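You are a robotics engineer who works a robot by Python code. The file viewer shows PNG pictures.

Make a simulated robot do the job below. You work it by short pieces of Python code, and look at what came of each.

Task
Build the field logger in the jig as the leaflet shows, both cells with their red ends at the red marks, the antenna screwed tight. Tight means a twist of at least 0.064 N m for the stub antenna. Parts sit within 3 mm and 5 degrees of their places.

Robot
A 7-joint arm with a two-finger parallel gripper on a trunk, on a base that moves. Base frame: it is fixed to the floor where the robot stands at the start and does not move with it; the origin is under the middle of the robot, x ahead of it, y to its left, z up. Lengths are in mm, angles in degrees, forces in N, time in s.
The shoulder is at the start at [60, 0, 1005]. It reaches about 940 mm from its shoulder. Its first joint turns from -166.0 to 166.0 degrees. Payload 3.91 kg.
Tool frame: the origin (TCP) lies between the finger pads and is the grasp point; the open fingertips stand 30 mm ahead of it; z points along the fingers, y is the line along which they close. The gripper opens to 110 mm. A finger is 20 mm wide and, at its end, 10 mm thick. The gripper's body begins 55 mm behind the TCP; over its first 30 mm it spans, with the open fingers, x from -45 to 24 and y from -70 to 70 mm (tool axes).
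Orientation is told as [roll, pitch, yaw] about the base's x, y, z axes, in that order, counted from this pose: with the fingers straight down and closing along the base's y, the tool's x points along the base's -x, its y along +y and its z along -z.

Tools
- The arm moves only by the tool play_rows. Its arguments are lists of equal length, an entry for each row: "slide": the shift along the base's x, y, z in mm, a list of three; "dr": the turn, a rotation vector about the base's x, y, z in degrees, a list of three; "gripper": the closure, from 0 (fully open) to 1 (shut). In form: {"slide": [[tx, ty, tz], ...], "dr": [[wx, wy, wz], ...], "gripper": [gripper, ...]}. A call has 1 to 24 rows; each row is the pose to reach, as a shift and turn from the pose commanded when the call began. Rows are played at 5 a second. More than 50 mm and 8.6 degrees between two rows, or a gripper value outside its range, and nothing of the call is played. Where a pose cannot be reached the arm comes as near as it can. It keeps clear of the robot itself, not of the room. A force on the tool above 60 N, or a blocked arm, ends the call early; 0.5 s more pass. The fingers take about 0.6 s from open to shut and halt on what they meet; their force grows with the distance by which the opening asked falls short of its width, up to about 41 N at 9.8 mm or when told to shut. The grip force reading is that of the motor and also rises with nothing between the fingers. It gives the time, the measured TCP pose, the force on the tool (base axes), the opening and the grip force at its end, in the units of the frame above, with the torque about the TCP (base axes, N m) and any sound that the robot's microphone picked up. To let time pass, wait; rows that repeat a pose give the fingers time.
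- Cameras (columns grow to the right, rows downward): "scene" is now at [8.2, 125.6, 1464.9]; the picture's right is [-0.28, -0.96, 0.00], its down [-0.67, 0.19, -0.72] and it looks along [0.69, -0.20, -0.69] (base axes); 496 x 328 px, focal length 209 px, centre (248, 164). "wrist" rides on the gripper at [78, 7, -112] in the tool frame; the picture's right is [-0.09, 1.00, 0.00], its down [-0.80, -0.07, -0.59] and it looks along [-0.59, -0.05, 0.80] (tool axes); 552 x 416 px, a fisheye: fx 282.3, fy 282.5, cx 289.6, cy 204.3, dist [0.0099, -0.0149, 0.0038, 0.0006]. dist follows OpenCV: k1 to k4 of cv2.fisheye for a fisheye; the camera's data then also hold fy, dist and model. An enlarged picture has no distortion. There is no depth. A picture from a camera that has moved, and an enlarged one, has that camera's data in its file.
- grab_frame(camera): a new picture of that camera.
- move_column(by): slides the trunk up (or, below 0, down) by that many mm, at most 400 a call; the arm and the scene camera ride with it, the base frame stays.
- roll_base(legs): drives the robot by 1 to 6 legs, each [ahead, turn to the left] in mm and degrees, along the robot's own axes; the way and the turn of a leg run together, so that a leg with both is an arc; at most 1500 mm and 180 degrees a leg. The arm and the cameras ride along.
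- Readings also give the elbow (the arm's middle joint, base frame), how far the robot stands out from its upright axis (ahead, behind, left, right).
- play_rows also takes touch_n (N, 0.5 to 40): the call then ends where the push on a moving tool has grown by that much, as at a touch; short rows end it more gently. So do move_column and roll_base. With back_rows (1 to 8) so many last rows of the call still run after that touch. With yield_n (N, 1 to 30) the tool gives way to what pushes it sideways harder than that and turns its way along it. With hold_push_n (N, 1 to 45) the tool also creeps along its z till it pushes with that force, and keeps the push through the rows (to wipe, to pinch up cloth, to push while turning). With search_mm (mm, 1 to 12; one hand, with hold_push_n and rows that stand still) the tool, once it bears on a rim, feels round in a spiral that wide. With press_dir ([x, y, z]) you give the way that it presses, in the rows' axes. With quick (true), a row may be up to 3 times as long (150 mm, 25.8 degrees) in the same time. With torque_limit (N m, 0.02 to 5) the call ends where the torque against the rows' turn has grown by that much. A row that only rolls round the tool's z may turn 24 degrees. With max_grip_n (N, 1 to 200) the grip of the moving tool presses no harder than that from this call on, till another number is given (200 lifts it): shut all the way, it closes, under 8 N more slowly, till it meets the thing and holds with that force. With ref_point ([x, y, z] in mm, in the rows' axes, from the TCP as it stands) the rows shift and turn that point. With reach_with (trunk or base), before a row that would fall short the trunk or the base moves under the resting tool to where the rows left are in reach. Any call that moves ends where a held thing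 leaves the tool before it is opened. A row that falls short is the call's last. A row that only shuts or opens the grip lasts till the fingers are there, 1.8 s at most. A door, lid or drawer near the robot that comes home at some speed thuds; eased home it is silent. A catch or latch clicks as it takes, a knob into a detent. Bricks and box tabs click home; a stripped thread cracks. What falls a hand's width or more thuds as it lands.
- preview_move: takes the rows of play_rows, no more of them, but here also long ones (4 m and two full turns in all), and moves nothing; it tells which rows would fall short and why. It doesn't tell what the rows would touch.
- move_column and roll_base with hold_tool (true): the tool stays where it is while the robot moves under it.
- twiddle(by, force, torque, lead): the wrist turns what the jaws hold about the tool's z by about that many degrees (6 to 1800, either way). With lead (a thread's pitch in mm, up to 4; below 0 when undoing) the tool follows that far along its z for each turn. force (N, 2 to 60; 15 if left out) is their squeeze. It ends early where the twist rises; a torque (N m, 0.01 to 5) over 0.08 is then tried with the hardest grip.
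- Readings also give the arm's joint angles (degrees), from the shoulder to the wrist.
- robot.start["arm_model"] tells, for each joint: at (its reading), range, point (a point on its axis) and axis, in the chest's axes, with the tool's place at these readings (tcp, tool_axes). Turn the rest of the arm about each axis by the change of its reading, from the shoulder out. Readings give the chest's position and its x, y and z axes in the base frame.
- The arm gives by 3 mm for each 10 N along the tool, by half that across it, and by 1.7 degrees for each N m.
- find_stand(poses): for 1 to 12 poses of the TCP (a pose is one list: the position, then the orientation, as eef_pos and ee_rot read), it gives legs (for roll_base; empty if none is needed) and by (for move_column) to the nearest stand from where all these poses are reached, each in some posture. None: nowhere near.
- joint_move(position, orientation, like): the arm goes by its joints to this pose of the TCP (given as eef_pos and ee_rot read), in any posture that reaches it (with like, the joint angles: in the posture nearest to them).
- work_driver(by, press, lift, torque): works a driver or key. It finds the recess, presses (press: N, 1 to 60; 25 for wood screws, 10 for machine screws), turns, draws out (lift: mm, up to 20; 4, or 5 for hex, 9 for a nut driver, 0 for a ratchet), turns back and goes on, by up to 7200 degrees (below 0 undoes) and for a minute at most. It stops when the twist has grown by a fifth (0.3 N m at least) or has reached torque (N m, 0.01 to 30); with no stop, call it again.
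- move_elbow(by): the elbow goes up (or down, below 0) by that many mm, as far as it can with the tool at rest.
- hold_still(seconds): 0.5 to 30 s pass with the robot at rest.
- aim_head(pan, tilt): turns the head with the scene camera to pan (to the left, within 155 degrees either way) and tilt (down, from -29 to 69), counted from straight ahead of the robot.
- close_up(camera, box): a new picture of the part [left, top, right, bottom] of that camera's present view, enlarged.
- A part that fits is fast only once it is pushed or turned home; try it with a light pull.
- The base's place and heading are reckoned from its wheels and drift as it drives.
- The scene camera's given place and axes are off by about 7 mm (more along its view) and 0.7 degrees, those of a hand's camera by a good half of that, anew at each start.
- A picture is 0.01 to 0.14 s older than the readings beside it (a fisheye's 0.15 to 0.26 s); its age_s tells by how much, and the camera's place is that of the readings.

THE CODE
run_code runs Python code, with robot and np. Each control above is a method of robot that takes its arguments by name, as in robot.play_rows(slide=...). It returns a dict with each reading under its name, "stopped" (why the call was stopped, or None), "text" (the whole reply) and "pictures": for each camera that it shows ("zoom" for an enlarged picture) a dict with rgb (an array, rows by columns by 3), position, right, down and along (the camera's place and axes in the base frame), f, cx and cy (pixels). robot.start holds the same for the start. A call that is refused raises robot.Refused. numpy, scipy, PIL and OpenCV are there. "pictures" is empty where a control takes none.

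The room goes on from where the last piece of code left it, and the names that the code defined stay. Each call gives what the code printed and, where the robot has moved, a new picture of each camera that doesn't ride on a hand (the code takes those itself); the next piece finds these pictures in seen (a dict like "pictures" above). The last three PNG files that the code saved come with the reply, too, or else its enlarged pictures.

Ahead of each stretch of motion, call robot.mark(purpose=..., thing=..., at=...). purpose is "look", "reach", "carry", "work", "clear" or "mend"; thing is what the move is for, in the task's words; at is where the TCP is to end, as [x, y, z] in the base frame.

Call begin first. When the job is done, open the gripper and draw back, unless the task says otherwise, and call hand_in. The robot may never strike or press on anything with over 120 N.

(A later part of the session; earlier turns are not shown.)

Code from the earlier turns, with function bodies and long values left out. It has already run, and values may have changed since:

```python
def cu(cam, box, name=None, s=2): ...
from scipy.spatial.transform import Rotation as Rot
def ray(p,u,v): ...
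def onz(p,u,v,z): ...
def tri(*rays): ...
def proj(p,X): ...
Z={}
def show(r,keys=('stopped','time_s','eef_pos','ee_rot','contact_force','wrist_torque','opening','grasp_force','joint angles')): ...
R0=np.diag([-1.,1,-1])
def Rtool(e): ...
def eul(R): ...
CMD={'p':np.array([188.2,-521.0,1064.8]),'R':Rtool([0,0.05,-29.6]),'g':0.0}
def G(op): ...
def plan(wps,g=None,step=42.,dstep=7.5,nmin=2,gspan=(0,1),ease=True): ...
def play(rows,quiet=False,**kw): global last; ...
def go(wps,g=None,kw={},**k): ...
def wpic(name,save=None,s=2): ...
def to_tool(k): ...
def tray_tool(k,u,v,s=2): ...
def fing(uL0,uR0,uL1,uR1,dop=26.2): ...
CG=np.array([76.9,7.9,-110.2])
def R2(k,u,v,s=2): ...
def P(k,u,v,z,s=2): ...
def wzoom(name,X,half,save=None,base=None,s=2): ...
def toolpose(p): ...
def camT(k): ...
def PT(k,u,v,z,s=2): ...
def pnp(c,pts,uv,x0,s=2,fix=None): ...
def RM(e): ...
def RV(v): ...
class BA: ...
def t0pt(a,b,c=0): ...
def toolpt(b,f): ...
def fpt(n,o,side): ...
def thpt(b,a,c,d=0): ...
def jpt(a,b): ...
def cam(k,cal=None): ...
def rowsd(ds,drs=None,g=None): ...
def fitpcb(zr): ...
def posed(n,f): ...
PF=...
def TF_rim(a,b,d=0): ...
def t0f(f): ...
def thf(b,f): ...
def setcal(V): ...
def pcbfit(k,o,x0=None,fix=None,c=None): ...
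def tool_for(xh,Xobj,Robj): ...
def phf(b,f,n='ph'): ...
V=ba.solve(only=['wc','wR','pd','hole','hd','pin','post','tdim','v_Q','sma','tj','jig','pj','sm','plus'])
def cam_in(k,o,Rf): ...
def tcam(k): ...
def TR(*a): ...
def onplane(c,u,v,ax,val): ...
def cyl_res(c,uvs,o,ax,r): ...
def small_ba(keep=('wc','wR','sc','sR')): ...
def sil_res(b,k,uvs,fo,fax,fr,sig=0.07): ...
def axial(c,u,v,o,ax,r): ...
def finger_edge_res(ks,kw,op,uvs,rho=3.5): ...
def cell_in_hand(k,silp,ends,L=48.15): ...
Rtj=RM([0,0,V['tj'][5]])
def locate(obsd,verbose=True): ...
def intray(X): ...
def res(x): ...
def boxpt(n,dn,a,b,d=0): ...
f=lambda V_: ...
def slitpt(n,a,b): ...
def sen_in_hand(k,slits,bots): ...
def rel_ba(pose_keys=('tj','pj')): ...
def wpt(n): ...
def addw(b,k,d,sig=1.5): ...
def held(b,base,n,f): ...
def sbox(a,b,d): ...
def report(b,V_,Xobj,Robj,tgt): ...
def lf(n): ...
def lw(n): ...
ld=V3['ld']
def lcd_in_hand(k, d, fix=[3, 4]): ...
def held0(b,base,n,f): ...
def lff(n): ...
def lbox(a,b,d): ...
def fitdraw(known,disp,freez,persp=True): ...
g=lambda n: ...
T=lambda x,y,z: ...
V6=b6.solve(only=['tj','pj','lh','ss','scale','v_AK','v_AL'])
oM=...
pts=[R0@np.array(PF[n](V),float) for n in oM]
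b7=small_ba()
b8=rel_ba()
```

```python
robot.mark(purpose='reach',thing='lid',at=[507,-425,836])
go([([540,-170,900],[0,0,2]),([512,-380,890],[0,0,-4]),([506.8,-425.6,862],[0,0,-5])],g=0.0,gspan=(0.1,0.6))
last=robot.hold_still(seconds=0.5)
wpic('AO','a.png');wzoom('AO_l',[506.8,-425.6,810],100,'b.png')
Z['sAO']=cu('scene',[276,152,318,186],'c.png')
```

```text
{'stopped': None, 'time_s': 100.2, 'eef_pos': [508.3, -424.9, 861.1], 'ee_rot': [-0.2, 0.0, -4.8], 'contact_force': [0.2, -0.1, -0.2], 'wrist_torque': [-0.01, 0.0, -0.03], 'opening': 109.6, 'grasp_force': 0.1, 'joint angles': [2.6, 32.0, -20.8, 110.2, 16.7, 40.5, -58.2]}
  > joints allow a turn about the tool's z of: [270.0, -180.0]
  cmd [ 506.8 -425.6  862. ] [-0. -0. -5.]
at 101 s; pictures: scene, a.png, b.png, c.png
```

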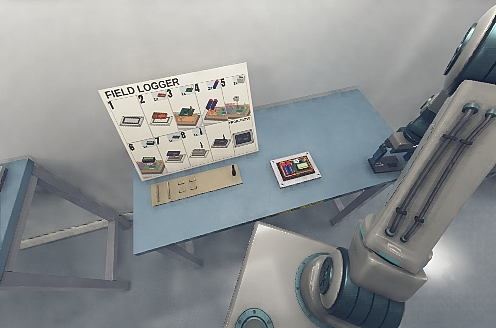

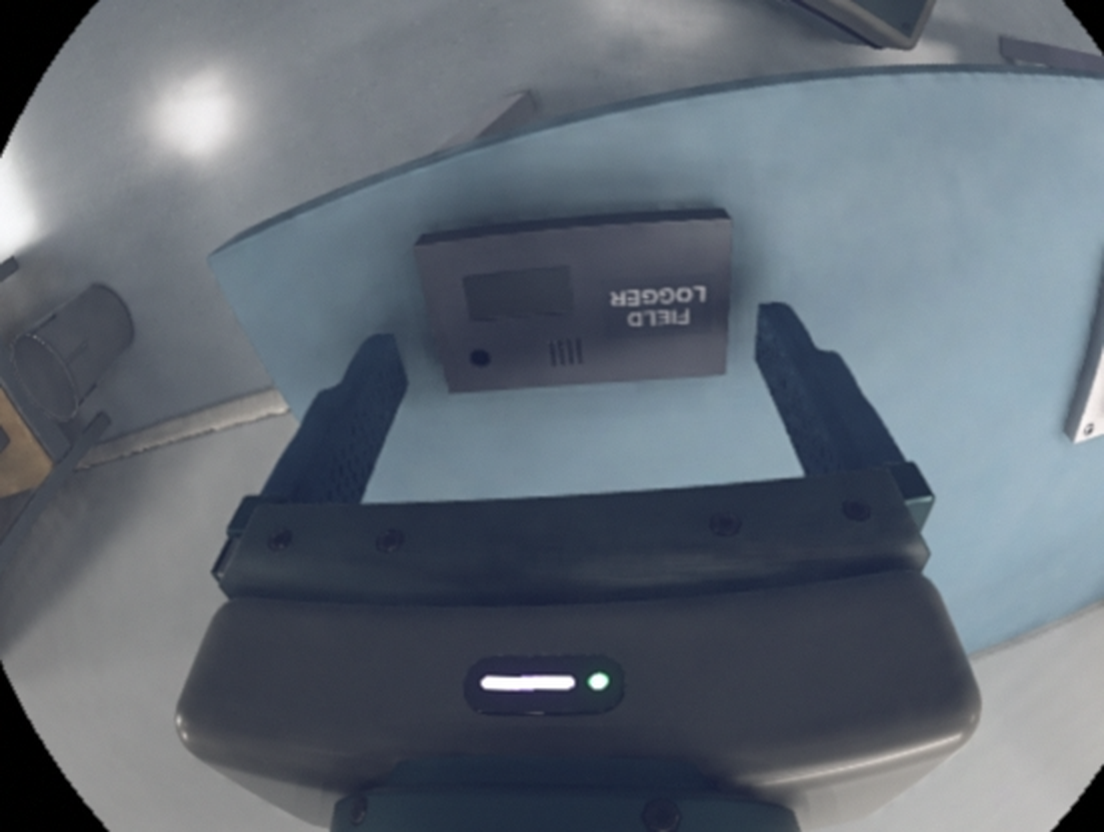

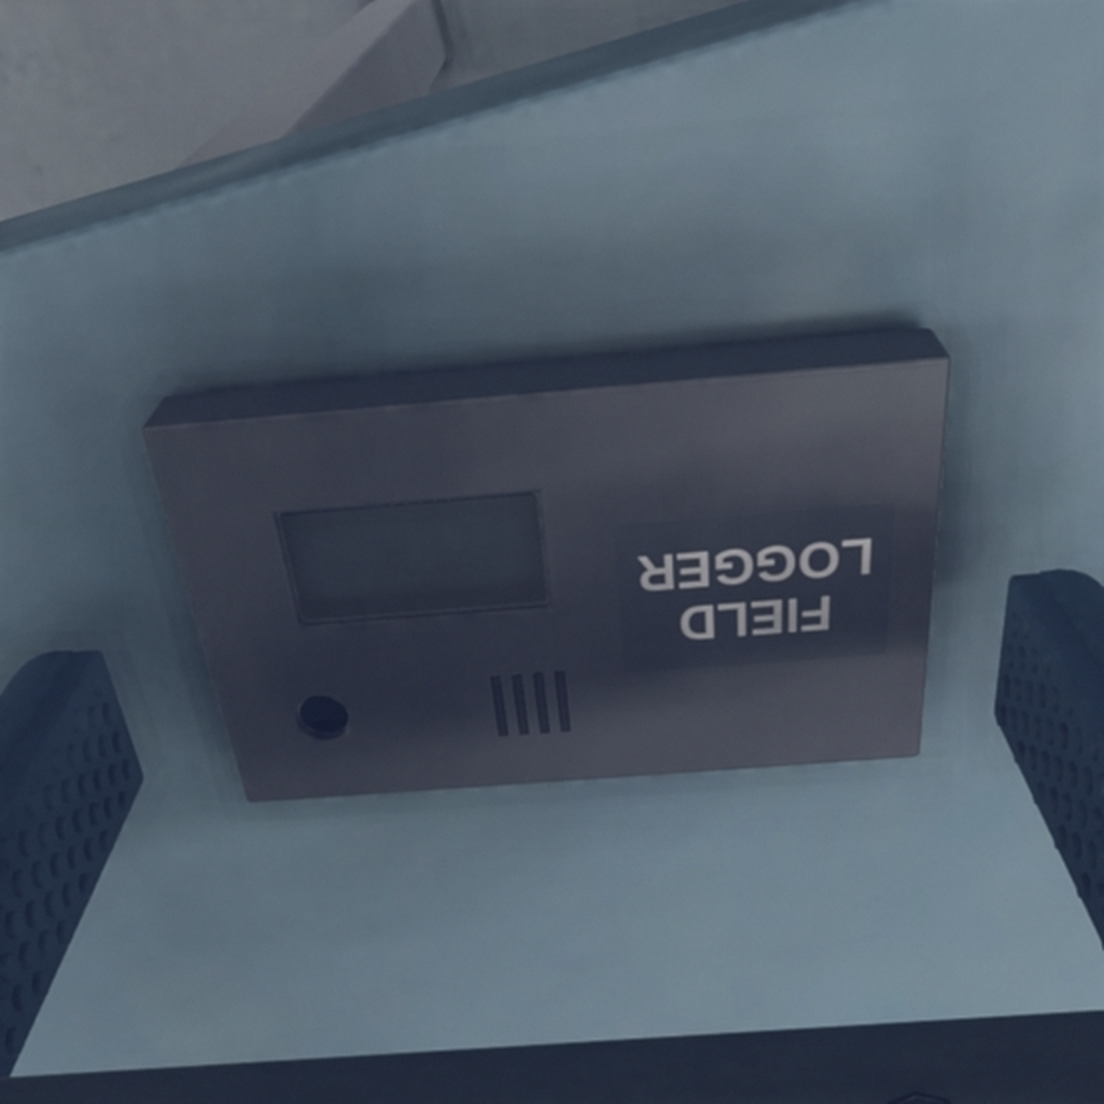

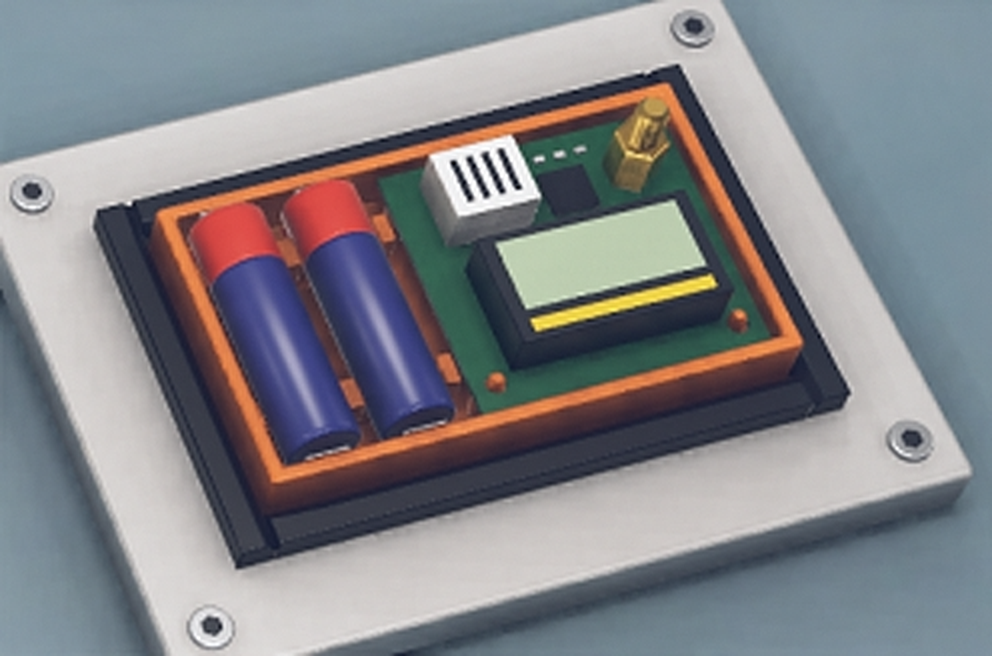

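```python
b7.extra=[]
for q,uv in {(1,1,0):(919,755),(1,-1,0):(248,802),(-1,-1,0):(143,429),(-1,1,0):(949,358),(-1,-1,1):(165,397),(-1,1,1):(932,328)}.items(): b7.add('AO_l',boxpt('lid','dd',*q),uv,1.5)
b7.P['dd'][1][:2]=[57.58,99.32];b7.P['dd'][2][:2]=0.12
b7.par('lhole',[15,-35.5]);b7.par('lgr',[11,20,-10.5,-0.5]);
def lidw(f): return lambda V_:V_['lid'][:3]+RM([0,0,V_['lid'][3]])@np.array(f(V_),float)
LID={'hole':lambda V_:[*V_['lhole'],0],'g_nr':lambda V_:[V_['lgr'][0],V_['lgr'][2],0],'g_nl':lambda V_:[V_['lgr'][0],V_['lgr'][3],0],'g_fl':lambda V_:[V_['lgr'][1],V_['lgr'][3],0],'g_fr':lambda V_:[V_['lgr'][1],V_['lgr'][2],0]}
for n,uv in {'hole':(324,719),'g_nr':(490,676),'g_nl':(565,671),'g_fl':(571,731),'g_fr':(498,736)}.items(): b7.add('AO_l',lidw(LID[n]),uv,1.5,n)
b7.add('s1_lid',lidw(LID['hole']),(666,231),2)
V7=b7.solve(only=['lid','dd','lhole','lgr','v_AO'])
t,R=b7.tool(V7,'AO');st=R.T@(V7['lid'][:3]-t);print(st,eul(R),t)
```

```text
cost 10.3 n 38
lid [ 505.46 -424.36  814.95   -4.93] +- [0.53 0.51 0.48 0.1 ]
dd [57.44 99.35 11.5 ] +- [0.11 0.11 0.29]
v_AO [ 0.09  0.06 -0.07  0.   -0.   -0.02] +- [0.47 0.48 0.3  0.05 0.05 0.07]
lhole [ 15.12 -35.49] +- [0.24 0.22]
lgr [ 10.23  20.2  -10.87  -0.3 ] +- [0.2  0.22 0.18 0.17]
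[ 1.99  0.96 46.92] [-0.28  0.05 -4.76] [ 507.42 -425.26  861.87]
at 101 s; pictures: none, as the robot has not moved
```

```python
d=R@np.array([1.6,0.8,24.3])
fs=(0.2,0.55,0.85,1,1,1,1,1,1)
play(rowsd([np.r_[d[:2]*min(1,f*2),d[2]*f] for f in fs],[[0,0,-0.15]]*9,g=[0]*6+[G(100),G(88),G(88)]))
wpic('AP');wzoom('AP_l',[288,168],105,'b.png')
```

```text
{'stopped': None, 'time_s': 102.7, 'eef_pos': [505.1, -424.6, 834.9], 'ee_rot': [-0.1, 0.0, -5.3], 'contact_force': [-0.1, 0.2, 1.3], 'wrist_torque': [0.03, 0.01, 0.01], 'opening': 98.7, 'grasp_force': 40.0, 'joint angles': [3.8, 34.6, -19.5, 111.1, 18.0, 37.0, -58.9]}
  > mean force: [0.02, 0.17, 0.36]
  > joints allow a turn about the tool's z of: [270.0, -180.0]
  cmd [ 505.24 -424.79  837.7 ] [-0.   -0.   -5.15]
at 103 s; pictures: scene, b.png
```

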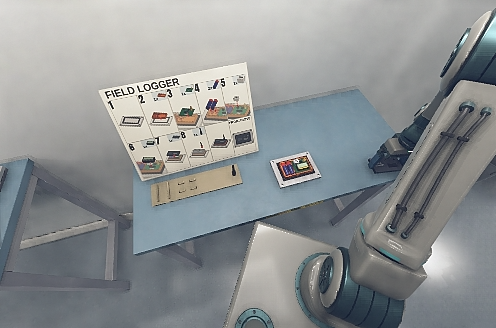

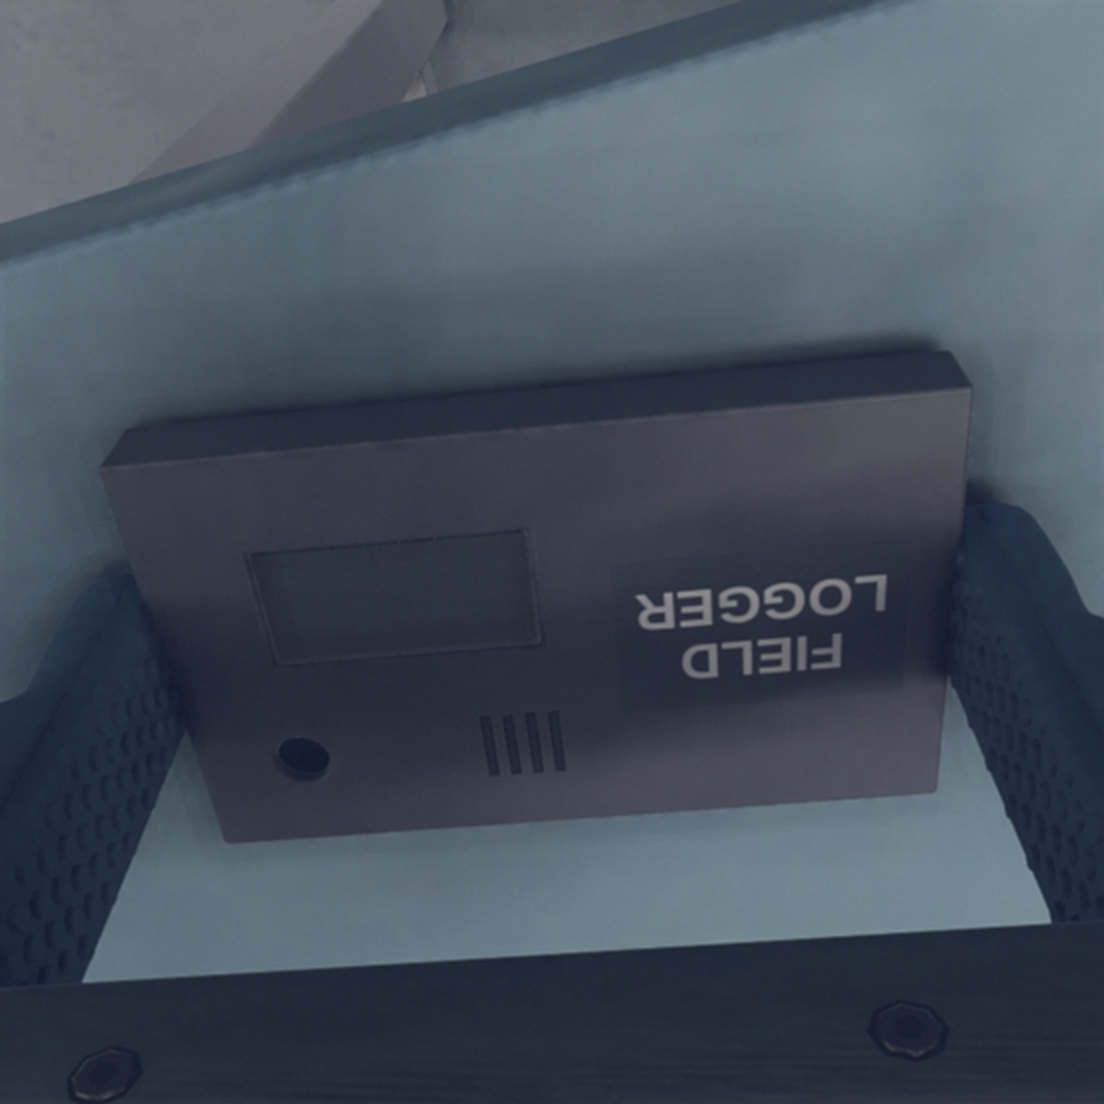

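```python
dd=V7['dd']
def dbox(a,b,d): return np.array([a*dd[0]/2,b*dd[1]/2,-d*dd[2]])
def lid_in_hand(k,cs_,fs_,fix=None):
    pts=[R0@dbox(*q) for q in cs_]+[R0@np.array(LID[n](V7),float) for n in fs_]
    return pnp(camT(k),pts,list(cs_.values())+list(fs_.values()),[0,0,20,0,0,0],fix=fix)
xd,e=lid_in_hand('AP_l',{(1,1,0):(937,793),(1,-1,0):(226,844),(-1,-1,0):(100,469),(-1,1,0):(974,388),(-1,-1,1):(127,430),(-1,1,1):(950,351)},{'hole':(303,760),'g_nr':(480,716),'g_nl':(559,711),'g_fl':(566,771),'g_fr':(489,776)});print(xd,e)
robot.mark(purpose='carry',thing='lid',at=[555,-106.3,858])
Xd=np.array([554.7,-106.3,826.4+dd[2]]);Rd=RM([0,0,4.4])
Rtd=Rd@(RM([0,0,xd[5]])@R0).T;tt=Xd-Rtd@xd[:3];print(tt,eul(Rtd))
p0=CMD['p'].copy()
go([(p0+[0,2,14],None),(p0+[6,50,55],[0,0,-3.5]),([548,-170,905],Rtd),(tt+[0,-3,36],Rtd),(tt+[0,0,14],Rtd)])
last=robot.hold_still(seconds=0.5);show(last)
wpic('AQ');wzoom('AQ_all',[288,150],135,'a.png');wzoom('AQ_r',[225,150],62,'b.png')
Z['sAQ']=cu('scene',[270,148,324,190],'c.png')
```

```text
[-0.32  0.11 21.26 -0.08  0.03 -0.33] [-1.  -0.1  0.8 -0.3 -0.6 -0.2  0.1 -0.3  0.2 -1.  -0.   0.   0.6  0.5
 -0.9  1.1  0.1 -0.1  0.6 -0.2  0.3  0.6]
[ 554.39 -106.43  859.16] [0.   0.   4.07]
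{'stopped': None, 'time_s': 105.5, 'eef_pos': [552.3, -105.4, 870.5], 'ee_rot': [-0.3, 0.0, 4.0], 'contact_force': [-0.3, 0.1, -0.3], 'wrist_torque': [0.01, -0.03, 0.01], 'opening': 98.7, 'grasp_force': 40.5, 'joint angles': [-36.6, 17.9, -14.4, 131.8, 8.2, 31.0, -18.0]}
  > joints allow a turn about the tool's z of: [240.0, -220.0]
  cmd [ 554.39 -106.44  873.16] [-0.   -0.    4.07]
{'stopped': None, 'time_s': 106.0, 'eef_pos': [552.5, -105.5, 870.5], 'ee_rot': [-0.2, 0.0, 4.2], 'contact_force': [-0.4, 0.5, -1.1], 'wrist_torque': [-0.01, -0.01, -0.02], 'opening': 98.7, 'grasp_force': 40.4, 'joint angles': [-36.6, 17.9, -14.4, 131.7, 8.1, 31.1, -18.0]}
  > mean force: [-0.34, 0.14, -0.01]
at 106 s; pictures: scene, a.png, b.png, c.png
```

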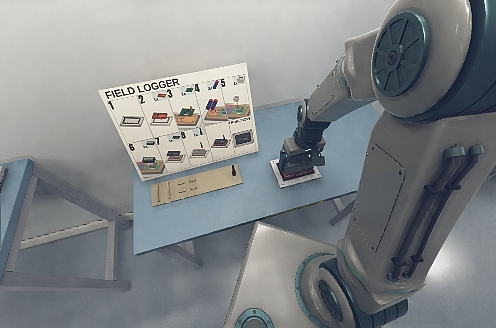

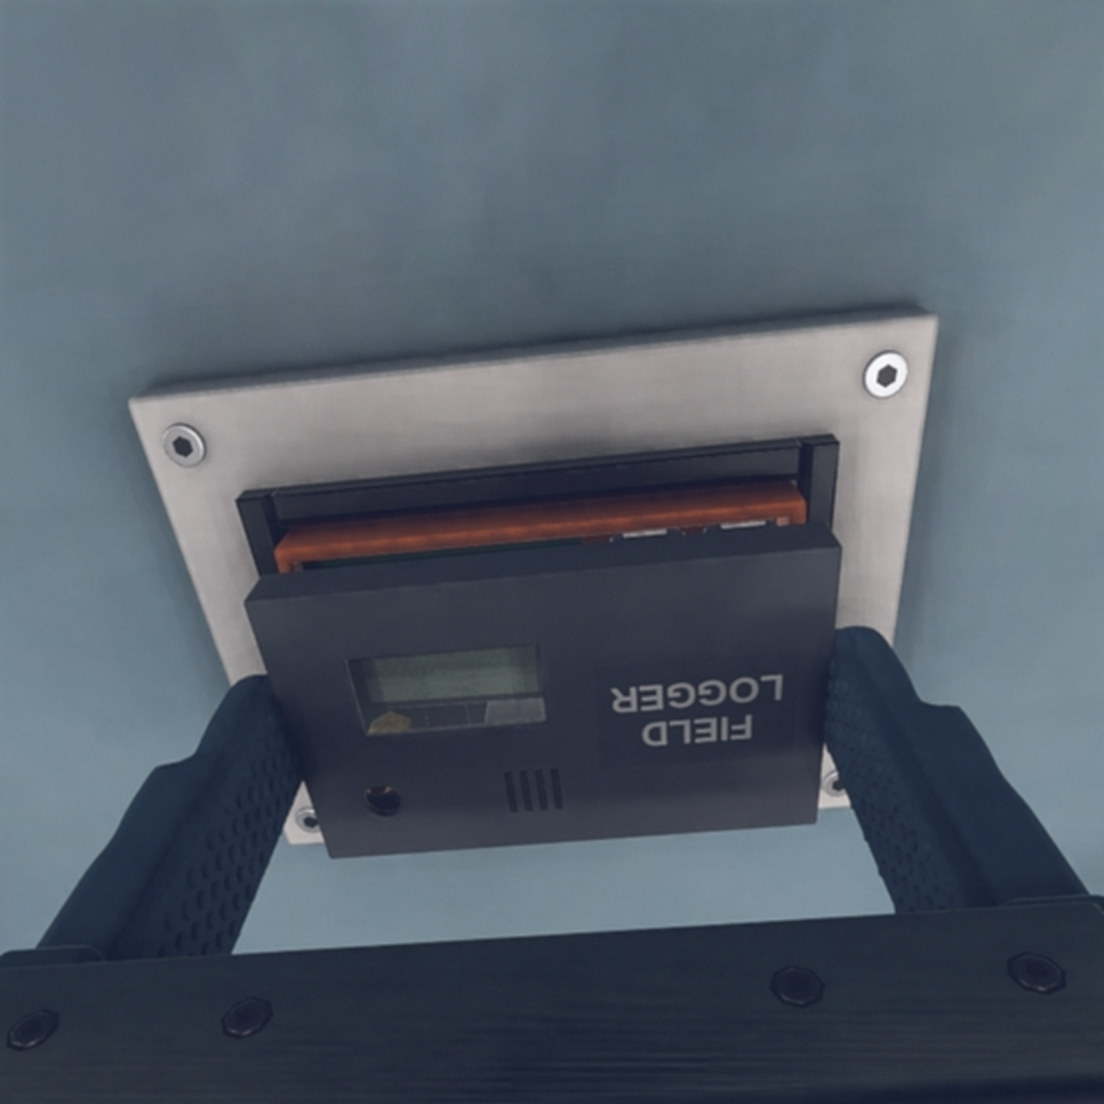

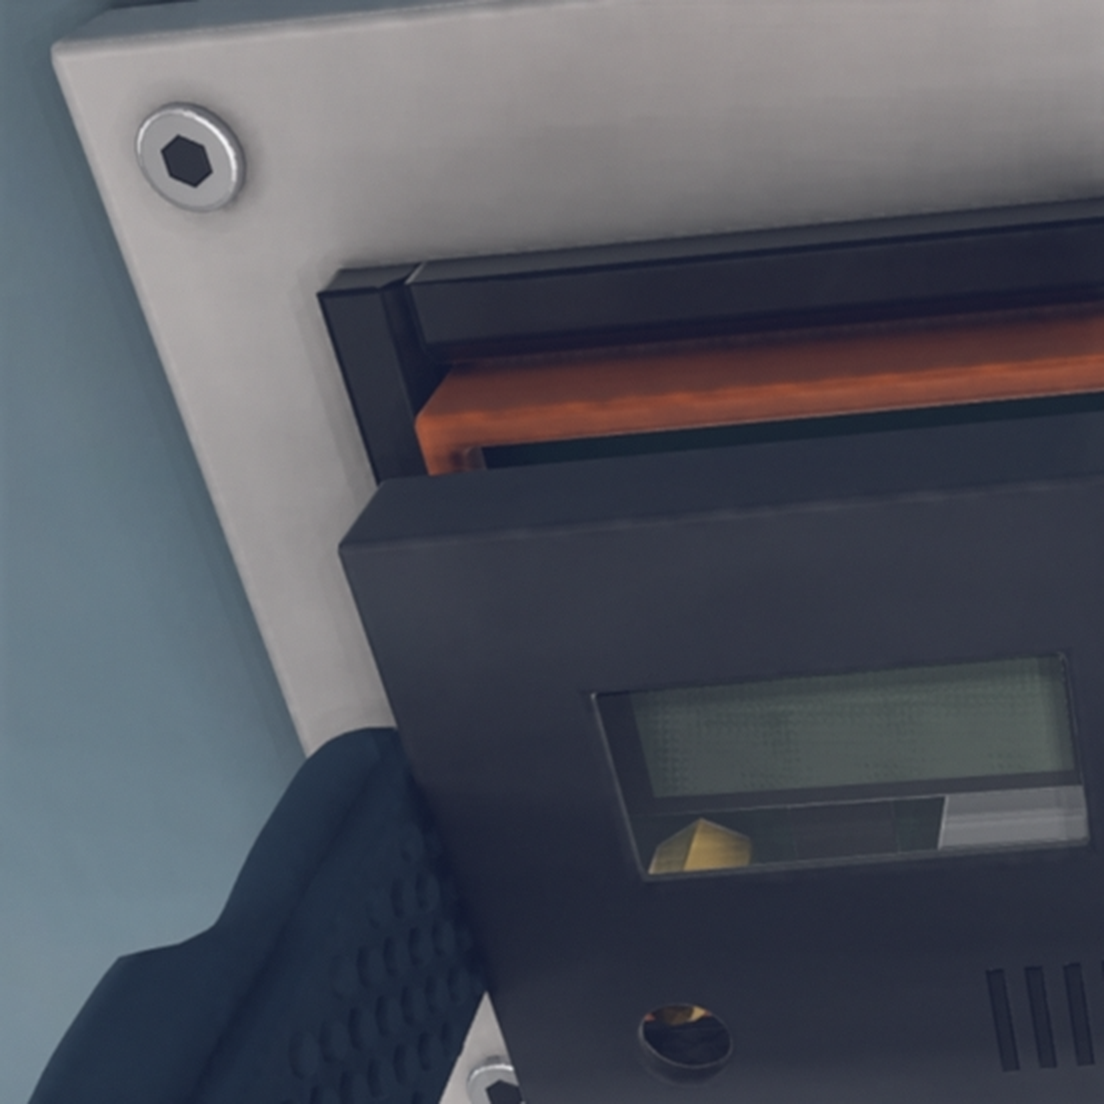

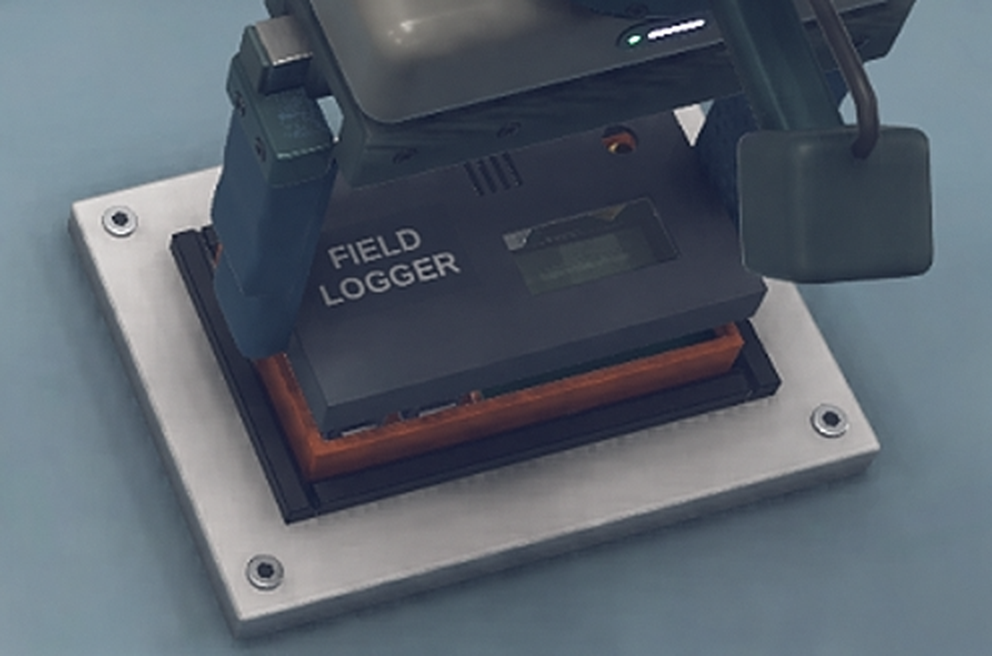

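```python
wzoom('AQ_l',[350,140],62,'b.png')
b9=rel_ba()
addw(b9,'AQ_all',{'scr_nl':(887,375),'rim_nl':(806,504),'scr_fr':(311,821)})
addw(b9,'AQ_r',{'scr_nr':(186,160),'rim_nr':(415,420)},2.2)
addw(b9,'sAQ',{'scr_nl':(265,571),'scr_fl':(119,219),'scr_nr':(831,419),'rim_nl':(314,454),'rim_nr':(743,340)},1.5)
addw(b9,'sAO',{'scr_nl':(212,625),'scr_fl':(31,190),'scr_nr':(911,439),'scr_fr':(693,26),'rim_nl':(274,484),'rim_nr':(802,346),'rim_fl':(158,212),'rim_fr':(669,82),'sma':(655,105),'w1':(580,148),'w2':(559,153),'w3':(539,159),'c_fl':(376,178)},1.5)
addw(b9,'AN_all',{'scr_nr':(157,462),'scr_fl':(946,875),'scr_nl':(1030,374),'rim_nr':(271,592),'rim_nl':(930,532),'rim_fl':(890,847),'rim_fr':(340,889),'sma':(391,879),'w0':(443,838),'w1':(466,836),'w2':(487,834),'w3':(510,833),'h_r':(336,630),'h_l':(623,606)})
b9.P['v_AN'][2][:3]=[1,1,2]
b9.par('dh',xd,[1,1,1,.5,.5,.5]);b9.par('ss',[1.0],0.002)
def dq(q): return (lambda V_:dbox(*q)*V_['ss'][0]) if isinstance(q,tuple) else (lambda V_:np.array(LID[q](V7),float)*V_['ss'][0])
for q,uv in {(1,1,0):(817,823),(1,-1,0):(330,858),(-1,1,0):(842,546),(-1,1,1):(825,522),'g_nr':(503,773),'g_nl':(557,769),'g_fl':(563,808),'g_fr':(510,812)}.items(): b9.add('AQ_all',held0(b9,'AQ','dh',dq(q)),uv,1.5,str(q))
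for q,uv in {(-1,-1,0):(339,549),(-1,-1,1):(381,481),'hole':(688,1044),'g_nr':(986,970),'g_fr':(1003,1071)}.items(): b9.add('AQ_r',held0(b9,'AQ','dh',dq(q)),uv,2.2,str(q))
for q,uv in {(-1,1,0):(327,408),(-1,1,1):(321,432),(-1,-1,0):(767,292),(-1,-1,1):(751,317),'hole':(620,140)}.items(): b9.add('sAQ',held0(b9,'AQ','dh',dq(q)),uv,2,str(q))
V9=b9.solve(only=['tj','pj','dh','ss','scale','v_AQ'])
def report_t(b,V_,base):
    t,R=b.tool(V_,base);Rp_=RM(V_['tj'][3:]);X=held0(b,base,'dh',dq((0,0,1)))(V_)
    d=Rp_.T@(X-V_['tj'][:3]);Ro=R@RM(V_['dh'][3:])@R0
    print('lid bottom in tray',d,'rel rot',Rot.from_matrix(Rp_.T@Ro).as_euler('xyz',degrees=True))
    print('hole - sma',Rp_.T@(held0(b,base,'dh',dq('hole'))(V_)-wpt('sma')(V_)));return d
d9=report_t(b9,V9,'AQ')
```

```text
cost 120.2 n 110
tj [ 554.55 -106.26  826.44   -0.02   -0.      4.25] +- [0.2  0.19 0.19 0.03 0.03 0.09]
pj [ 556.05 -125.73  823.51   -0.03   -0.05    3.3 ] +- [0.24 0.23 0.22 0.1  0.1  0.25]
scale [1.] +- [0.]
v_AQ [ 0.65  0.1  -0.24  0.   -0.02  0.01] +- [0.28 0.24 0.26 0.05 0.05 0.06]
dh [-0.35  0.16 21.32  0.01  0.1  -0.36] +- [0.27 0.18 0.35 0.28 0.26 0.14]
ss [1.] +- [0.]
  big sAO w1 [580. 148.] [-18.34   4.25]
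  big sAO w2 [559. 153.] [-17.77   4.08]
  big sAO w3 [539. 159.] [-18.23   2.91]
  big sAO c_fl [376. 178.] [ 4.3  -2.16]
lid bottom in tray [-0.51  1.21 11.64] rel rot [-0.24  0.15  0.31]
hole - sma [-0.04  2.52  5.47]
at 106 s; pictures: b.png
```

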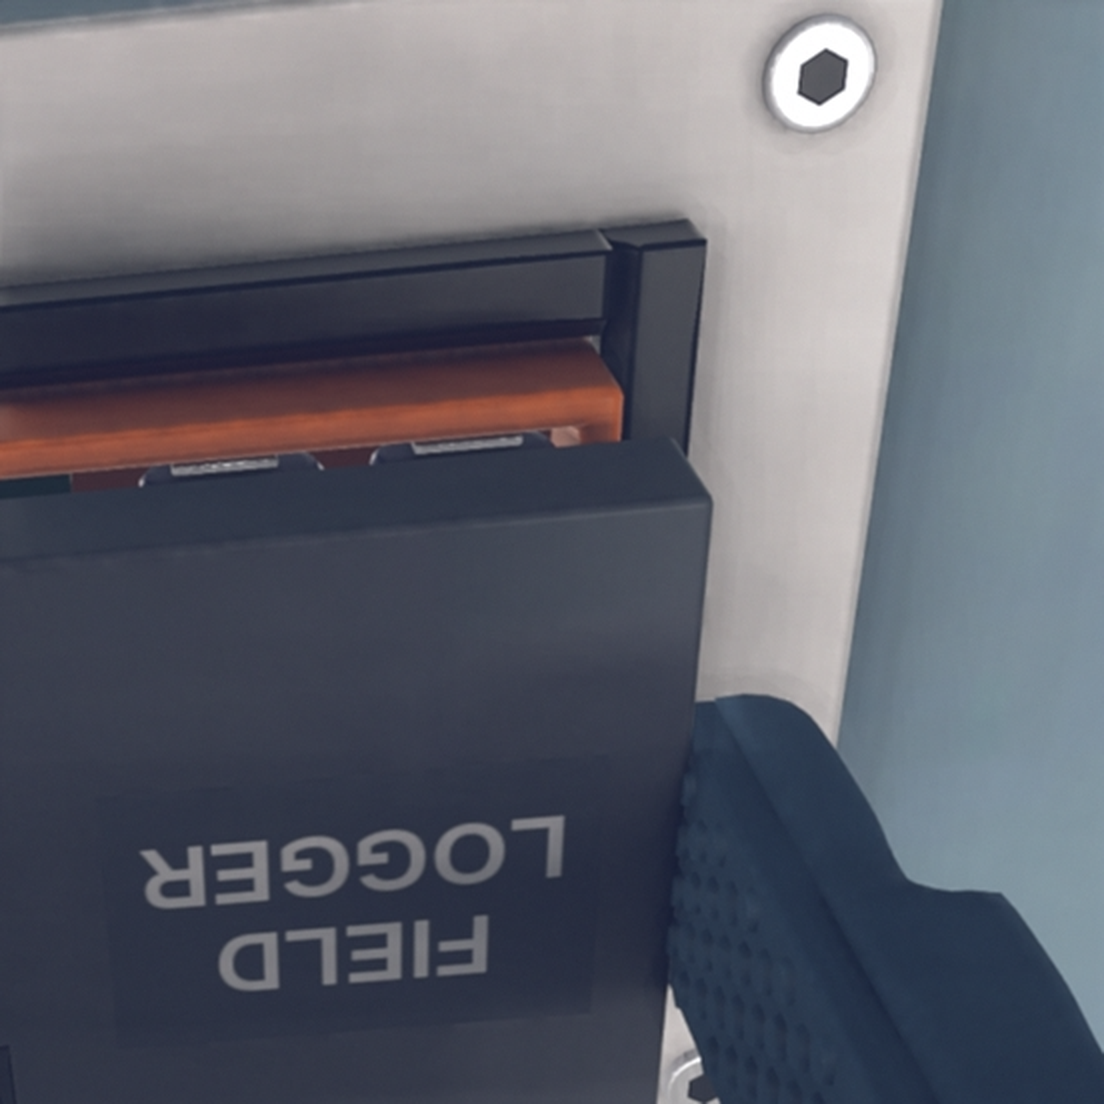

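```python
b9.obs=[o for o in b9.obs if not(o[0]=='sAO' and o[4] in('w1','w2','w3'))]
addw(b9,'sAO',{'w0':(580,148),'w1':(559,153),'w2':(539,159)},1.5)
addw(b9,'AQ_l',{'scr_nl':(822,77),'rim_nl':(624,396)},2.2)
for q,uv in {(-1,1,0):(712,498),(-1,1,1):(673,438)}.items(): b9.add('AQ_l',held0(b9,'AQ','dh',dq(q)),uv,2.2,str(q))
V9=b9.solve(only=['tj','pj','dh','v_AQ']);d9=report_t(b9,V9,'AQ')
lat=Rtj@np.array([-d9[0]*0.8,(-0.35-d9[1])*0.85,0]);print(lat)
play(rowsd([lat*f+[0,0,-z] for f,z in((0.6,0.8),(1,1.8),(1,2.2),(1,2.2),(1,2.2))],[[0,0,-0.25]]*5))
wpic('AR');wzoom('AR_r',[225,150],62,'a.png');wzoom('AR_l',[350,140],62,'b.png')
```

```text
cost 30.1 n 118
tj [ 554.59 -106.24  826.48   -0.02   -0.      4.2 ] +- [0.19 0.19 0.18 0.03 0.03 0.09]
pj [ 556.03 -125.44  823.4     0.     -0.03    3.48] +- [0.23 0.21 0.2  0.1  0.1  0.23]
v_AQ [ 0.64  0.1  -0.26  0.   -0.02  0.02] +- [0.27 0.24 0.25 0.05 0.05 0.06]
dh [-0.36  0.15 21.31 -0.02  0.1  -0.36] +- [0.26 0.17 0.33 0.27 0.23 0.13]
lid bottom in tray [-0.55  1.2  11.58] rel rot [-0.21  0.15  0.36]
hole - sma [-0.1   2.18  5.57]
[ 0.54 -1.28  0.  ]
{'stopped': None, 'time_s': 107.0, 'eef_pos': [554.5, -107.1, 869.2], 'ee_rot': [-0.2, 0.0, 3.6], 'contact_force': [0.4, 0.4, -1.0], 'wrist_torque': [0.02, -0.01, 0.0], 'opening': 98.7, 'grasp_force': 40.1, 'joint angles': [-36.2, 18.3, -14.5, 131.6, 8.4, 30.8, -18.1]}
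  > mean force: [0.58, -0.02, 0.01]
  > joints allow a turn about the tool's z of: [240.0, -220.0]
  cmd [ 554.93 -107.71  870.96] [-0.   -0.    3.82]
at 107 s; pictures: scene, a.png, b.png
```

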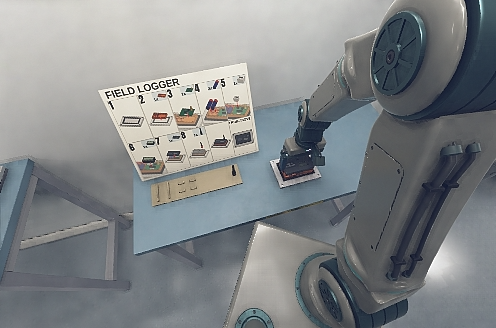

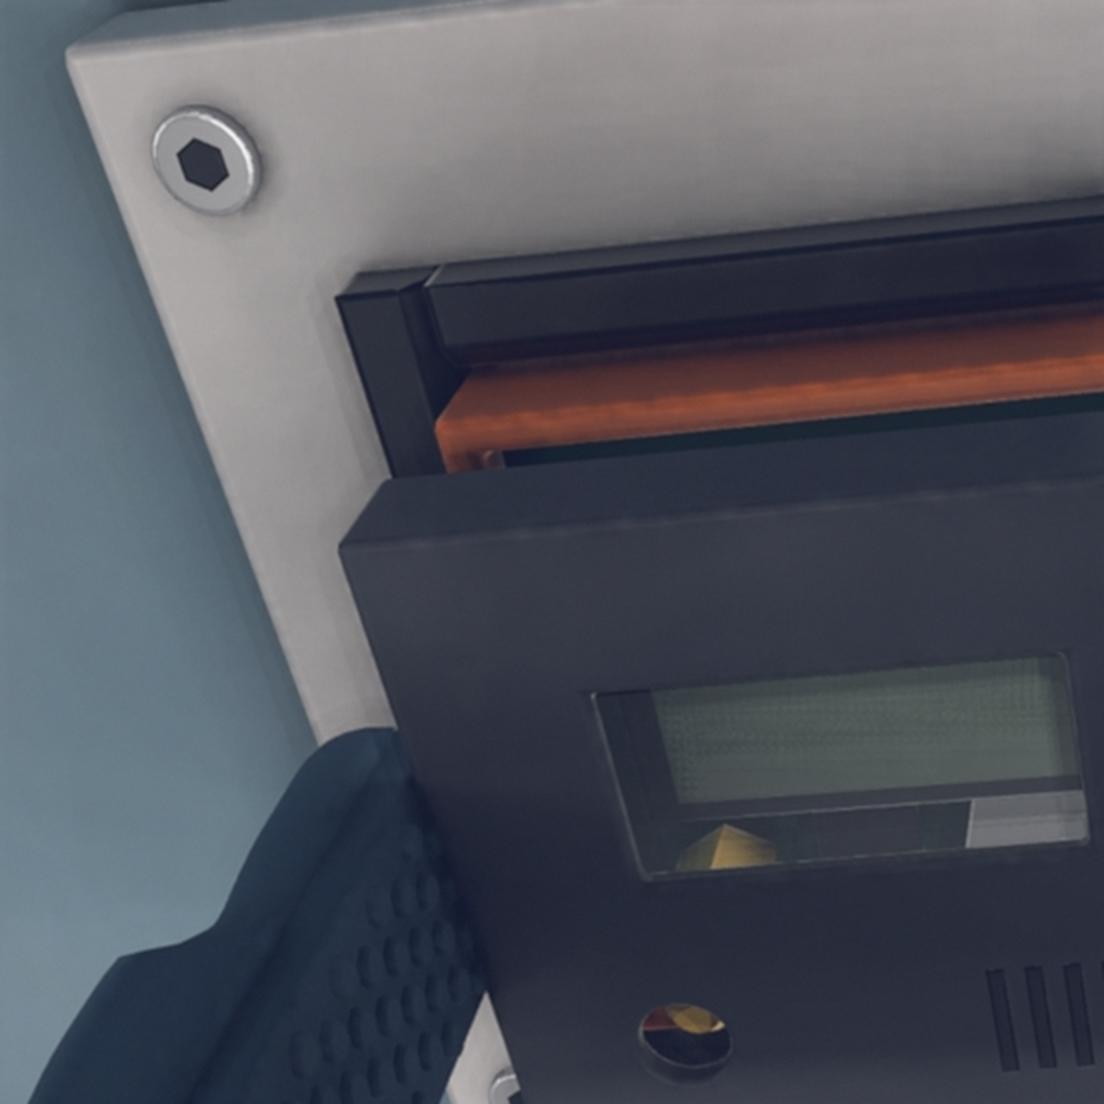

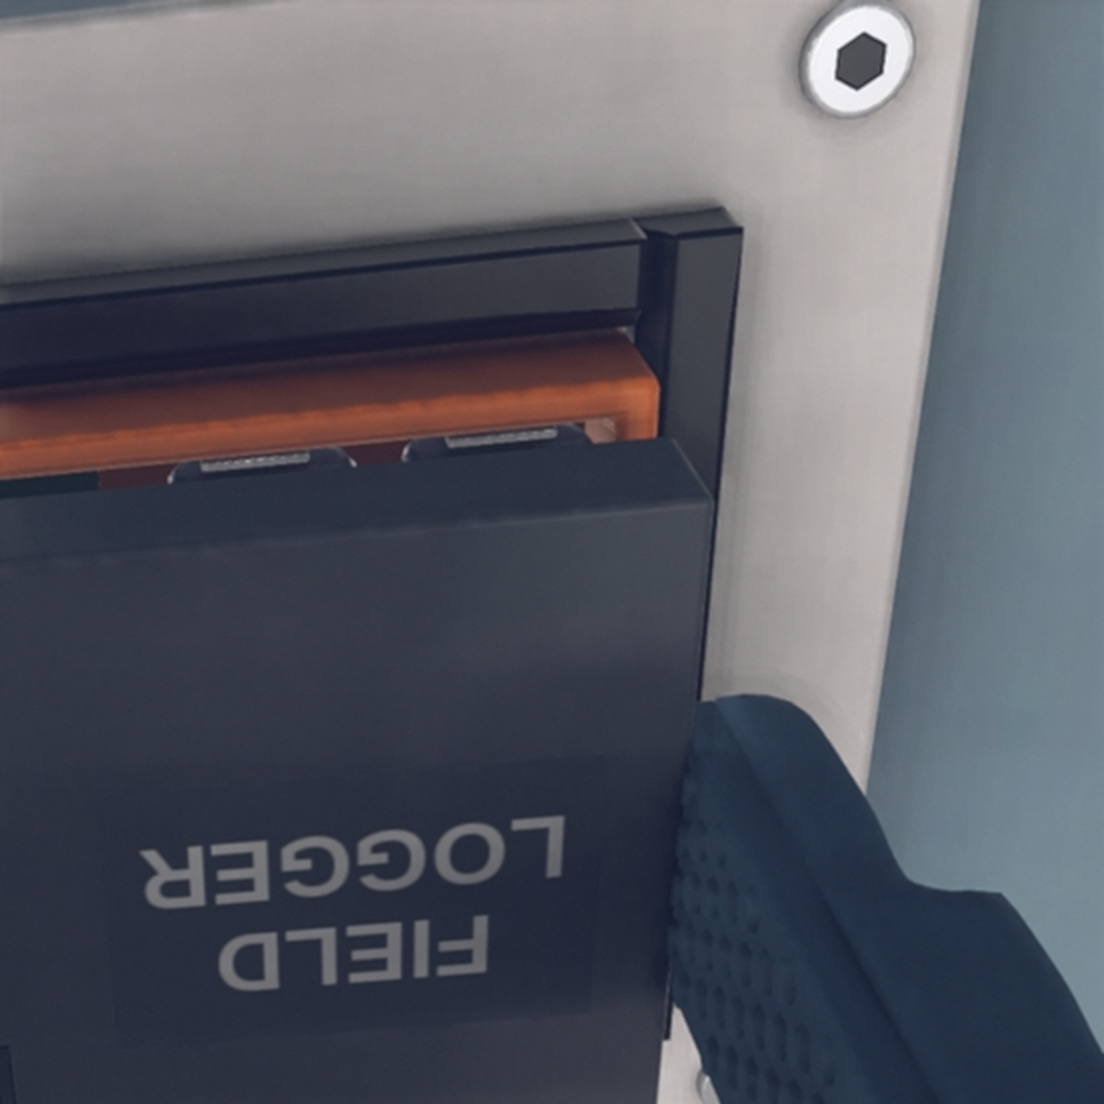

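```python
addw(b9,'AR_r',{'scr_nr':(203,164),'rim_nr':(435,424)},2.2)
addw(b9,'AR_l',{'scr_nl':(860,61),'rim_nl':(660,386)},2.2)
b9.P['v_AR'][2][:3]=[1,1,0.6]
V9=b9.solve(only=['tj','v_AR']);d9=report_t(b9,V9,'AR')
```

```text
cost 31.2 n 126
tj [ 554.6  -106.22  826.49   -0.01   -0.      4.17] +- [0.19 0.18 0.18 0.03 0.03 0.08]
v_AR [ 0.42 -0.72  0.03 -0.   -0.   -0.01] +- [0.27 0.24 0.3  0.05 0.05 0.06]
lid bottom in tray [ 0.14 -1.2   9.64] rel rot [-0.17  0.19 -0.07]
hole - sma [ 0.33 -0.34  3.6 ]
at 107 s; pictures: none, as the robot has not moved
```

```python
robot.mark(purpose='work',thing='lid',at=[554.5,-106.3,859])
lat=Rtj@np.array([-0.1,0.55,0])
zs=[0.6,1.9,3.2,4.5,5.8,7.1,8.4,9.8,11.2,12.7,14.2,15.7,17.2,18.7]
z0=last['eef_pos'][2]
r=play(rowsd([lat+[0,0,-z] for z in zs]),touch_n=22)
print('went',z0-r['eef_pos'][2])
wpic('AS');wzoom('AS_r',[225,150],62,'a.png');wzoom('AS_l',[350,140],62,'b.png')
Z['sAS']=cu('scene',[270,148,324,190],'c.png')
```

```text
(CMD reset to the reading)
{'stopped': "stopped in row 14: the force on the tool changed by as much as was asked; the commanded pose now lies on the row's line, as far along as the tool got", 'time_s': 110.3, 'eef_pos': [555.5, -106.0, 860.1], 'ee_rot': [-0.1, 0.0, 3.7], 'contact_force': [-1.0, -0.8, 0.8], 'wrist_torque': [0.05, 0.01, 0.08], 'opening': 98.7, 'grasp_force': 40.1, 'joint angles': [-35.5, 19.6, -13.7, 131.8, 9.0, 29.5, -18.7]}
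  > joints allow a turn about the tool's z of: [240.0, -220.0]
  > heard: snap
  > stopped in row 14: the force on the tool changed by as much as was asked; the commanded pose now lies on the row's line, as far along as the tool got
  cmd [ 555.5 -106.   860.1] [-0.   -0.    3.82]
went 9.100000000000023
at 110 s; pictures: scene, a.png, b.png, c.png
```

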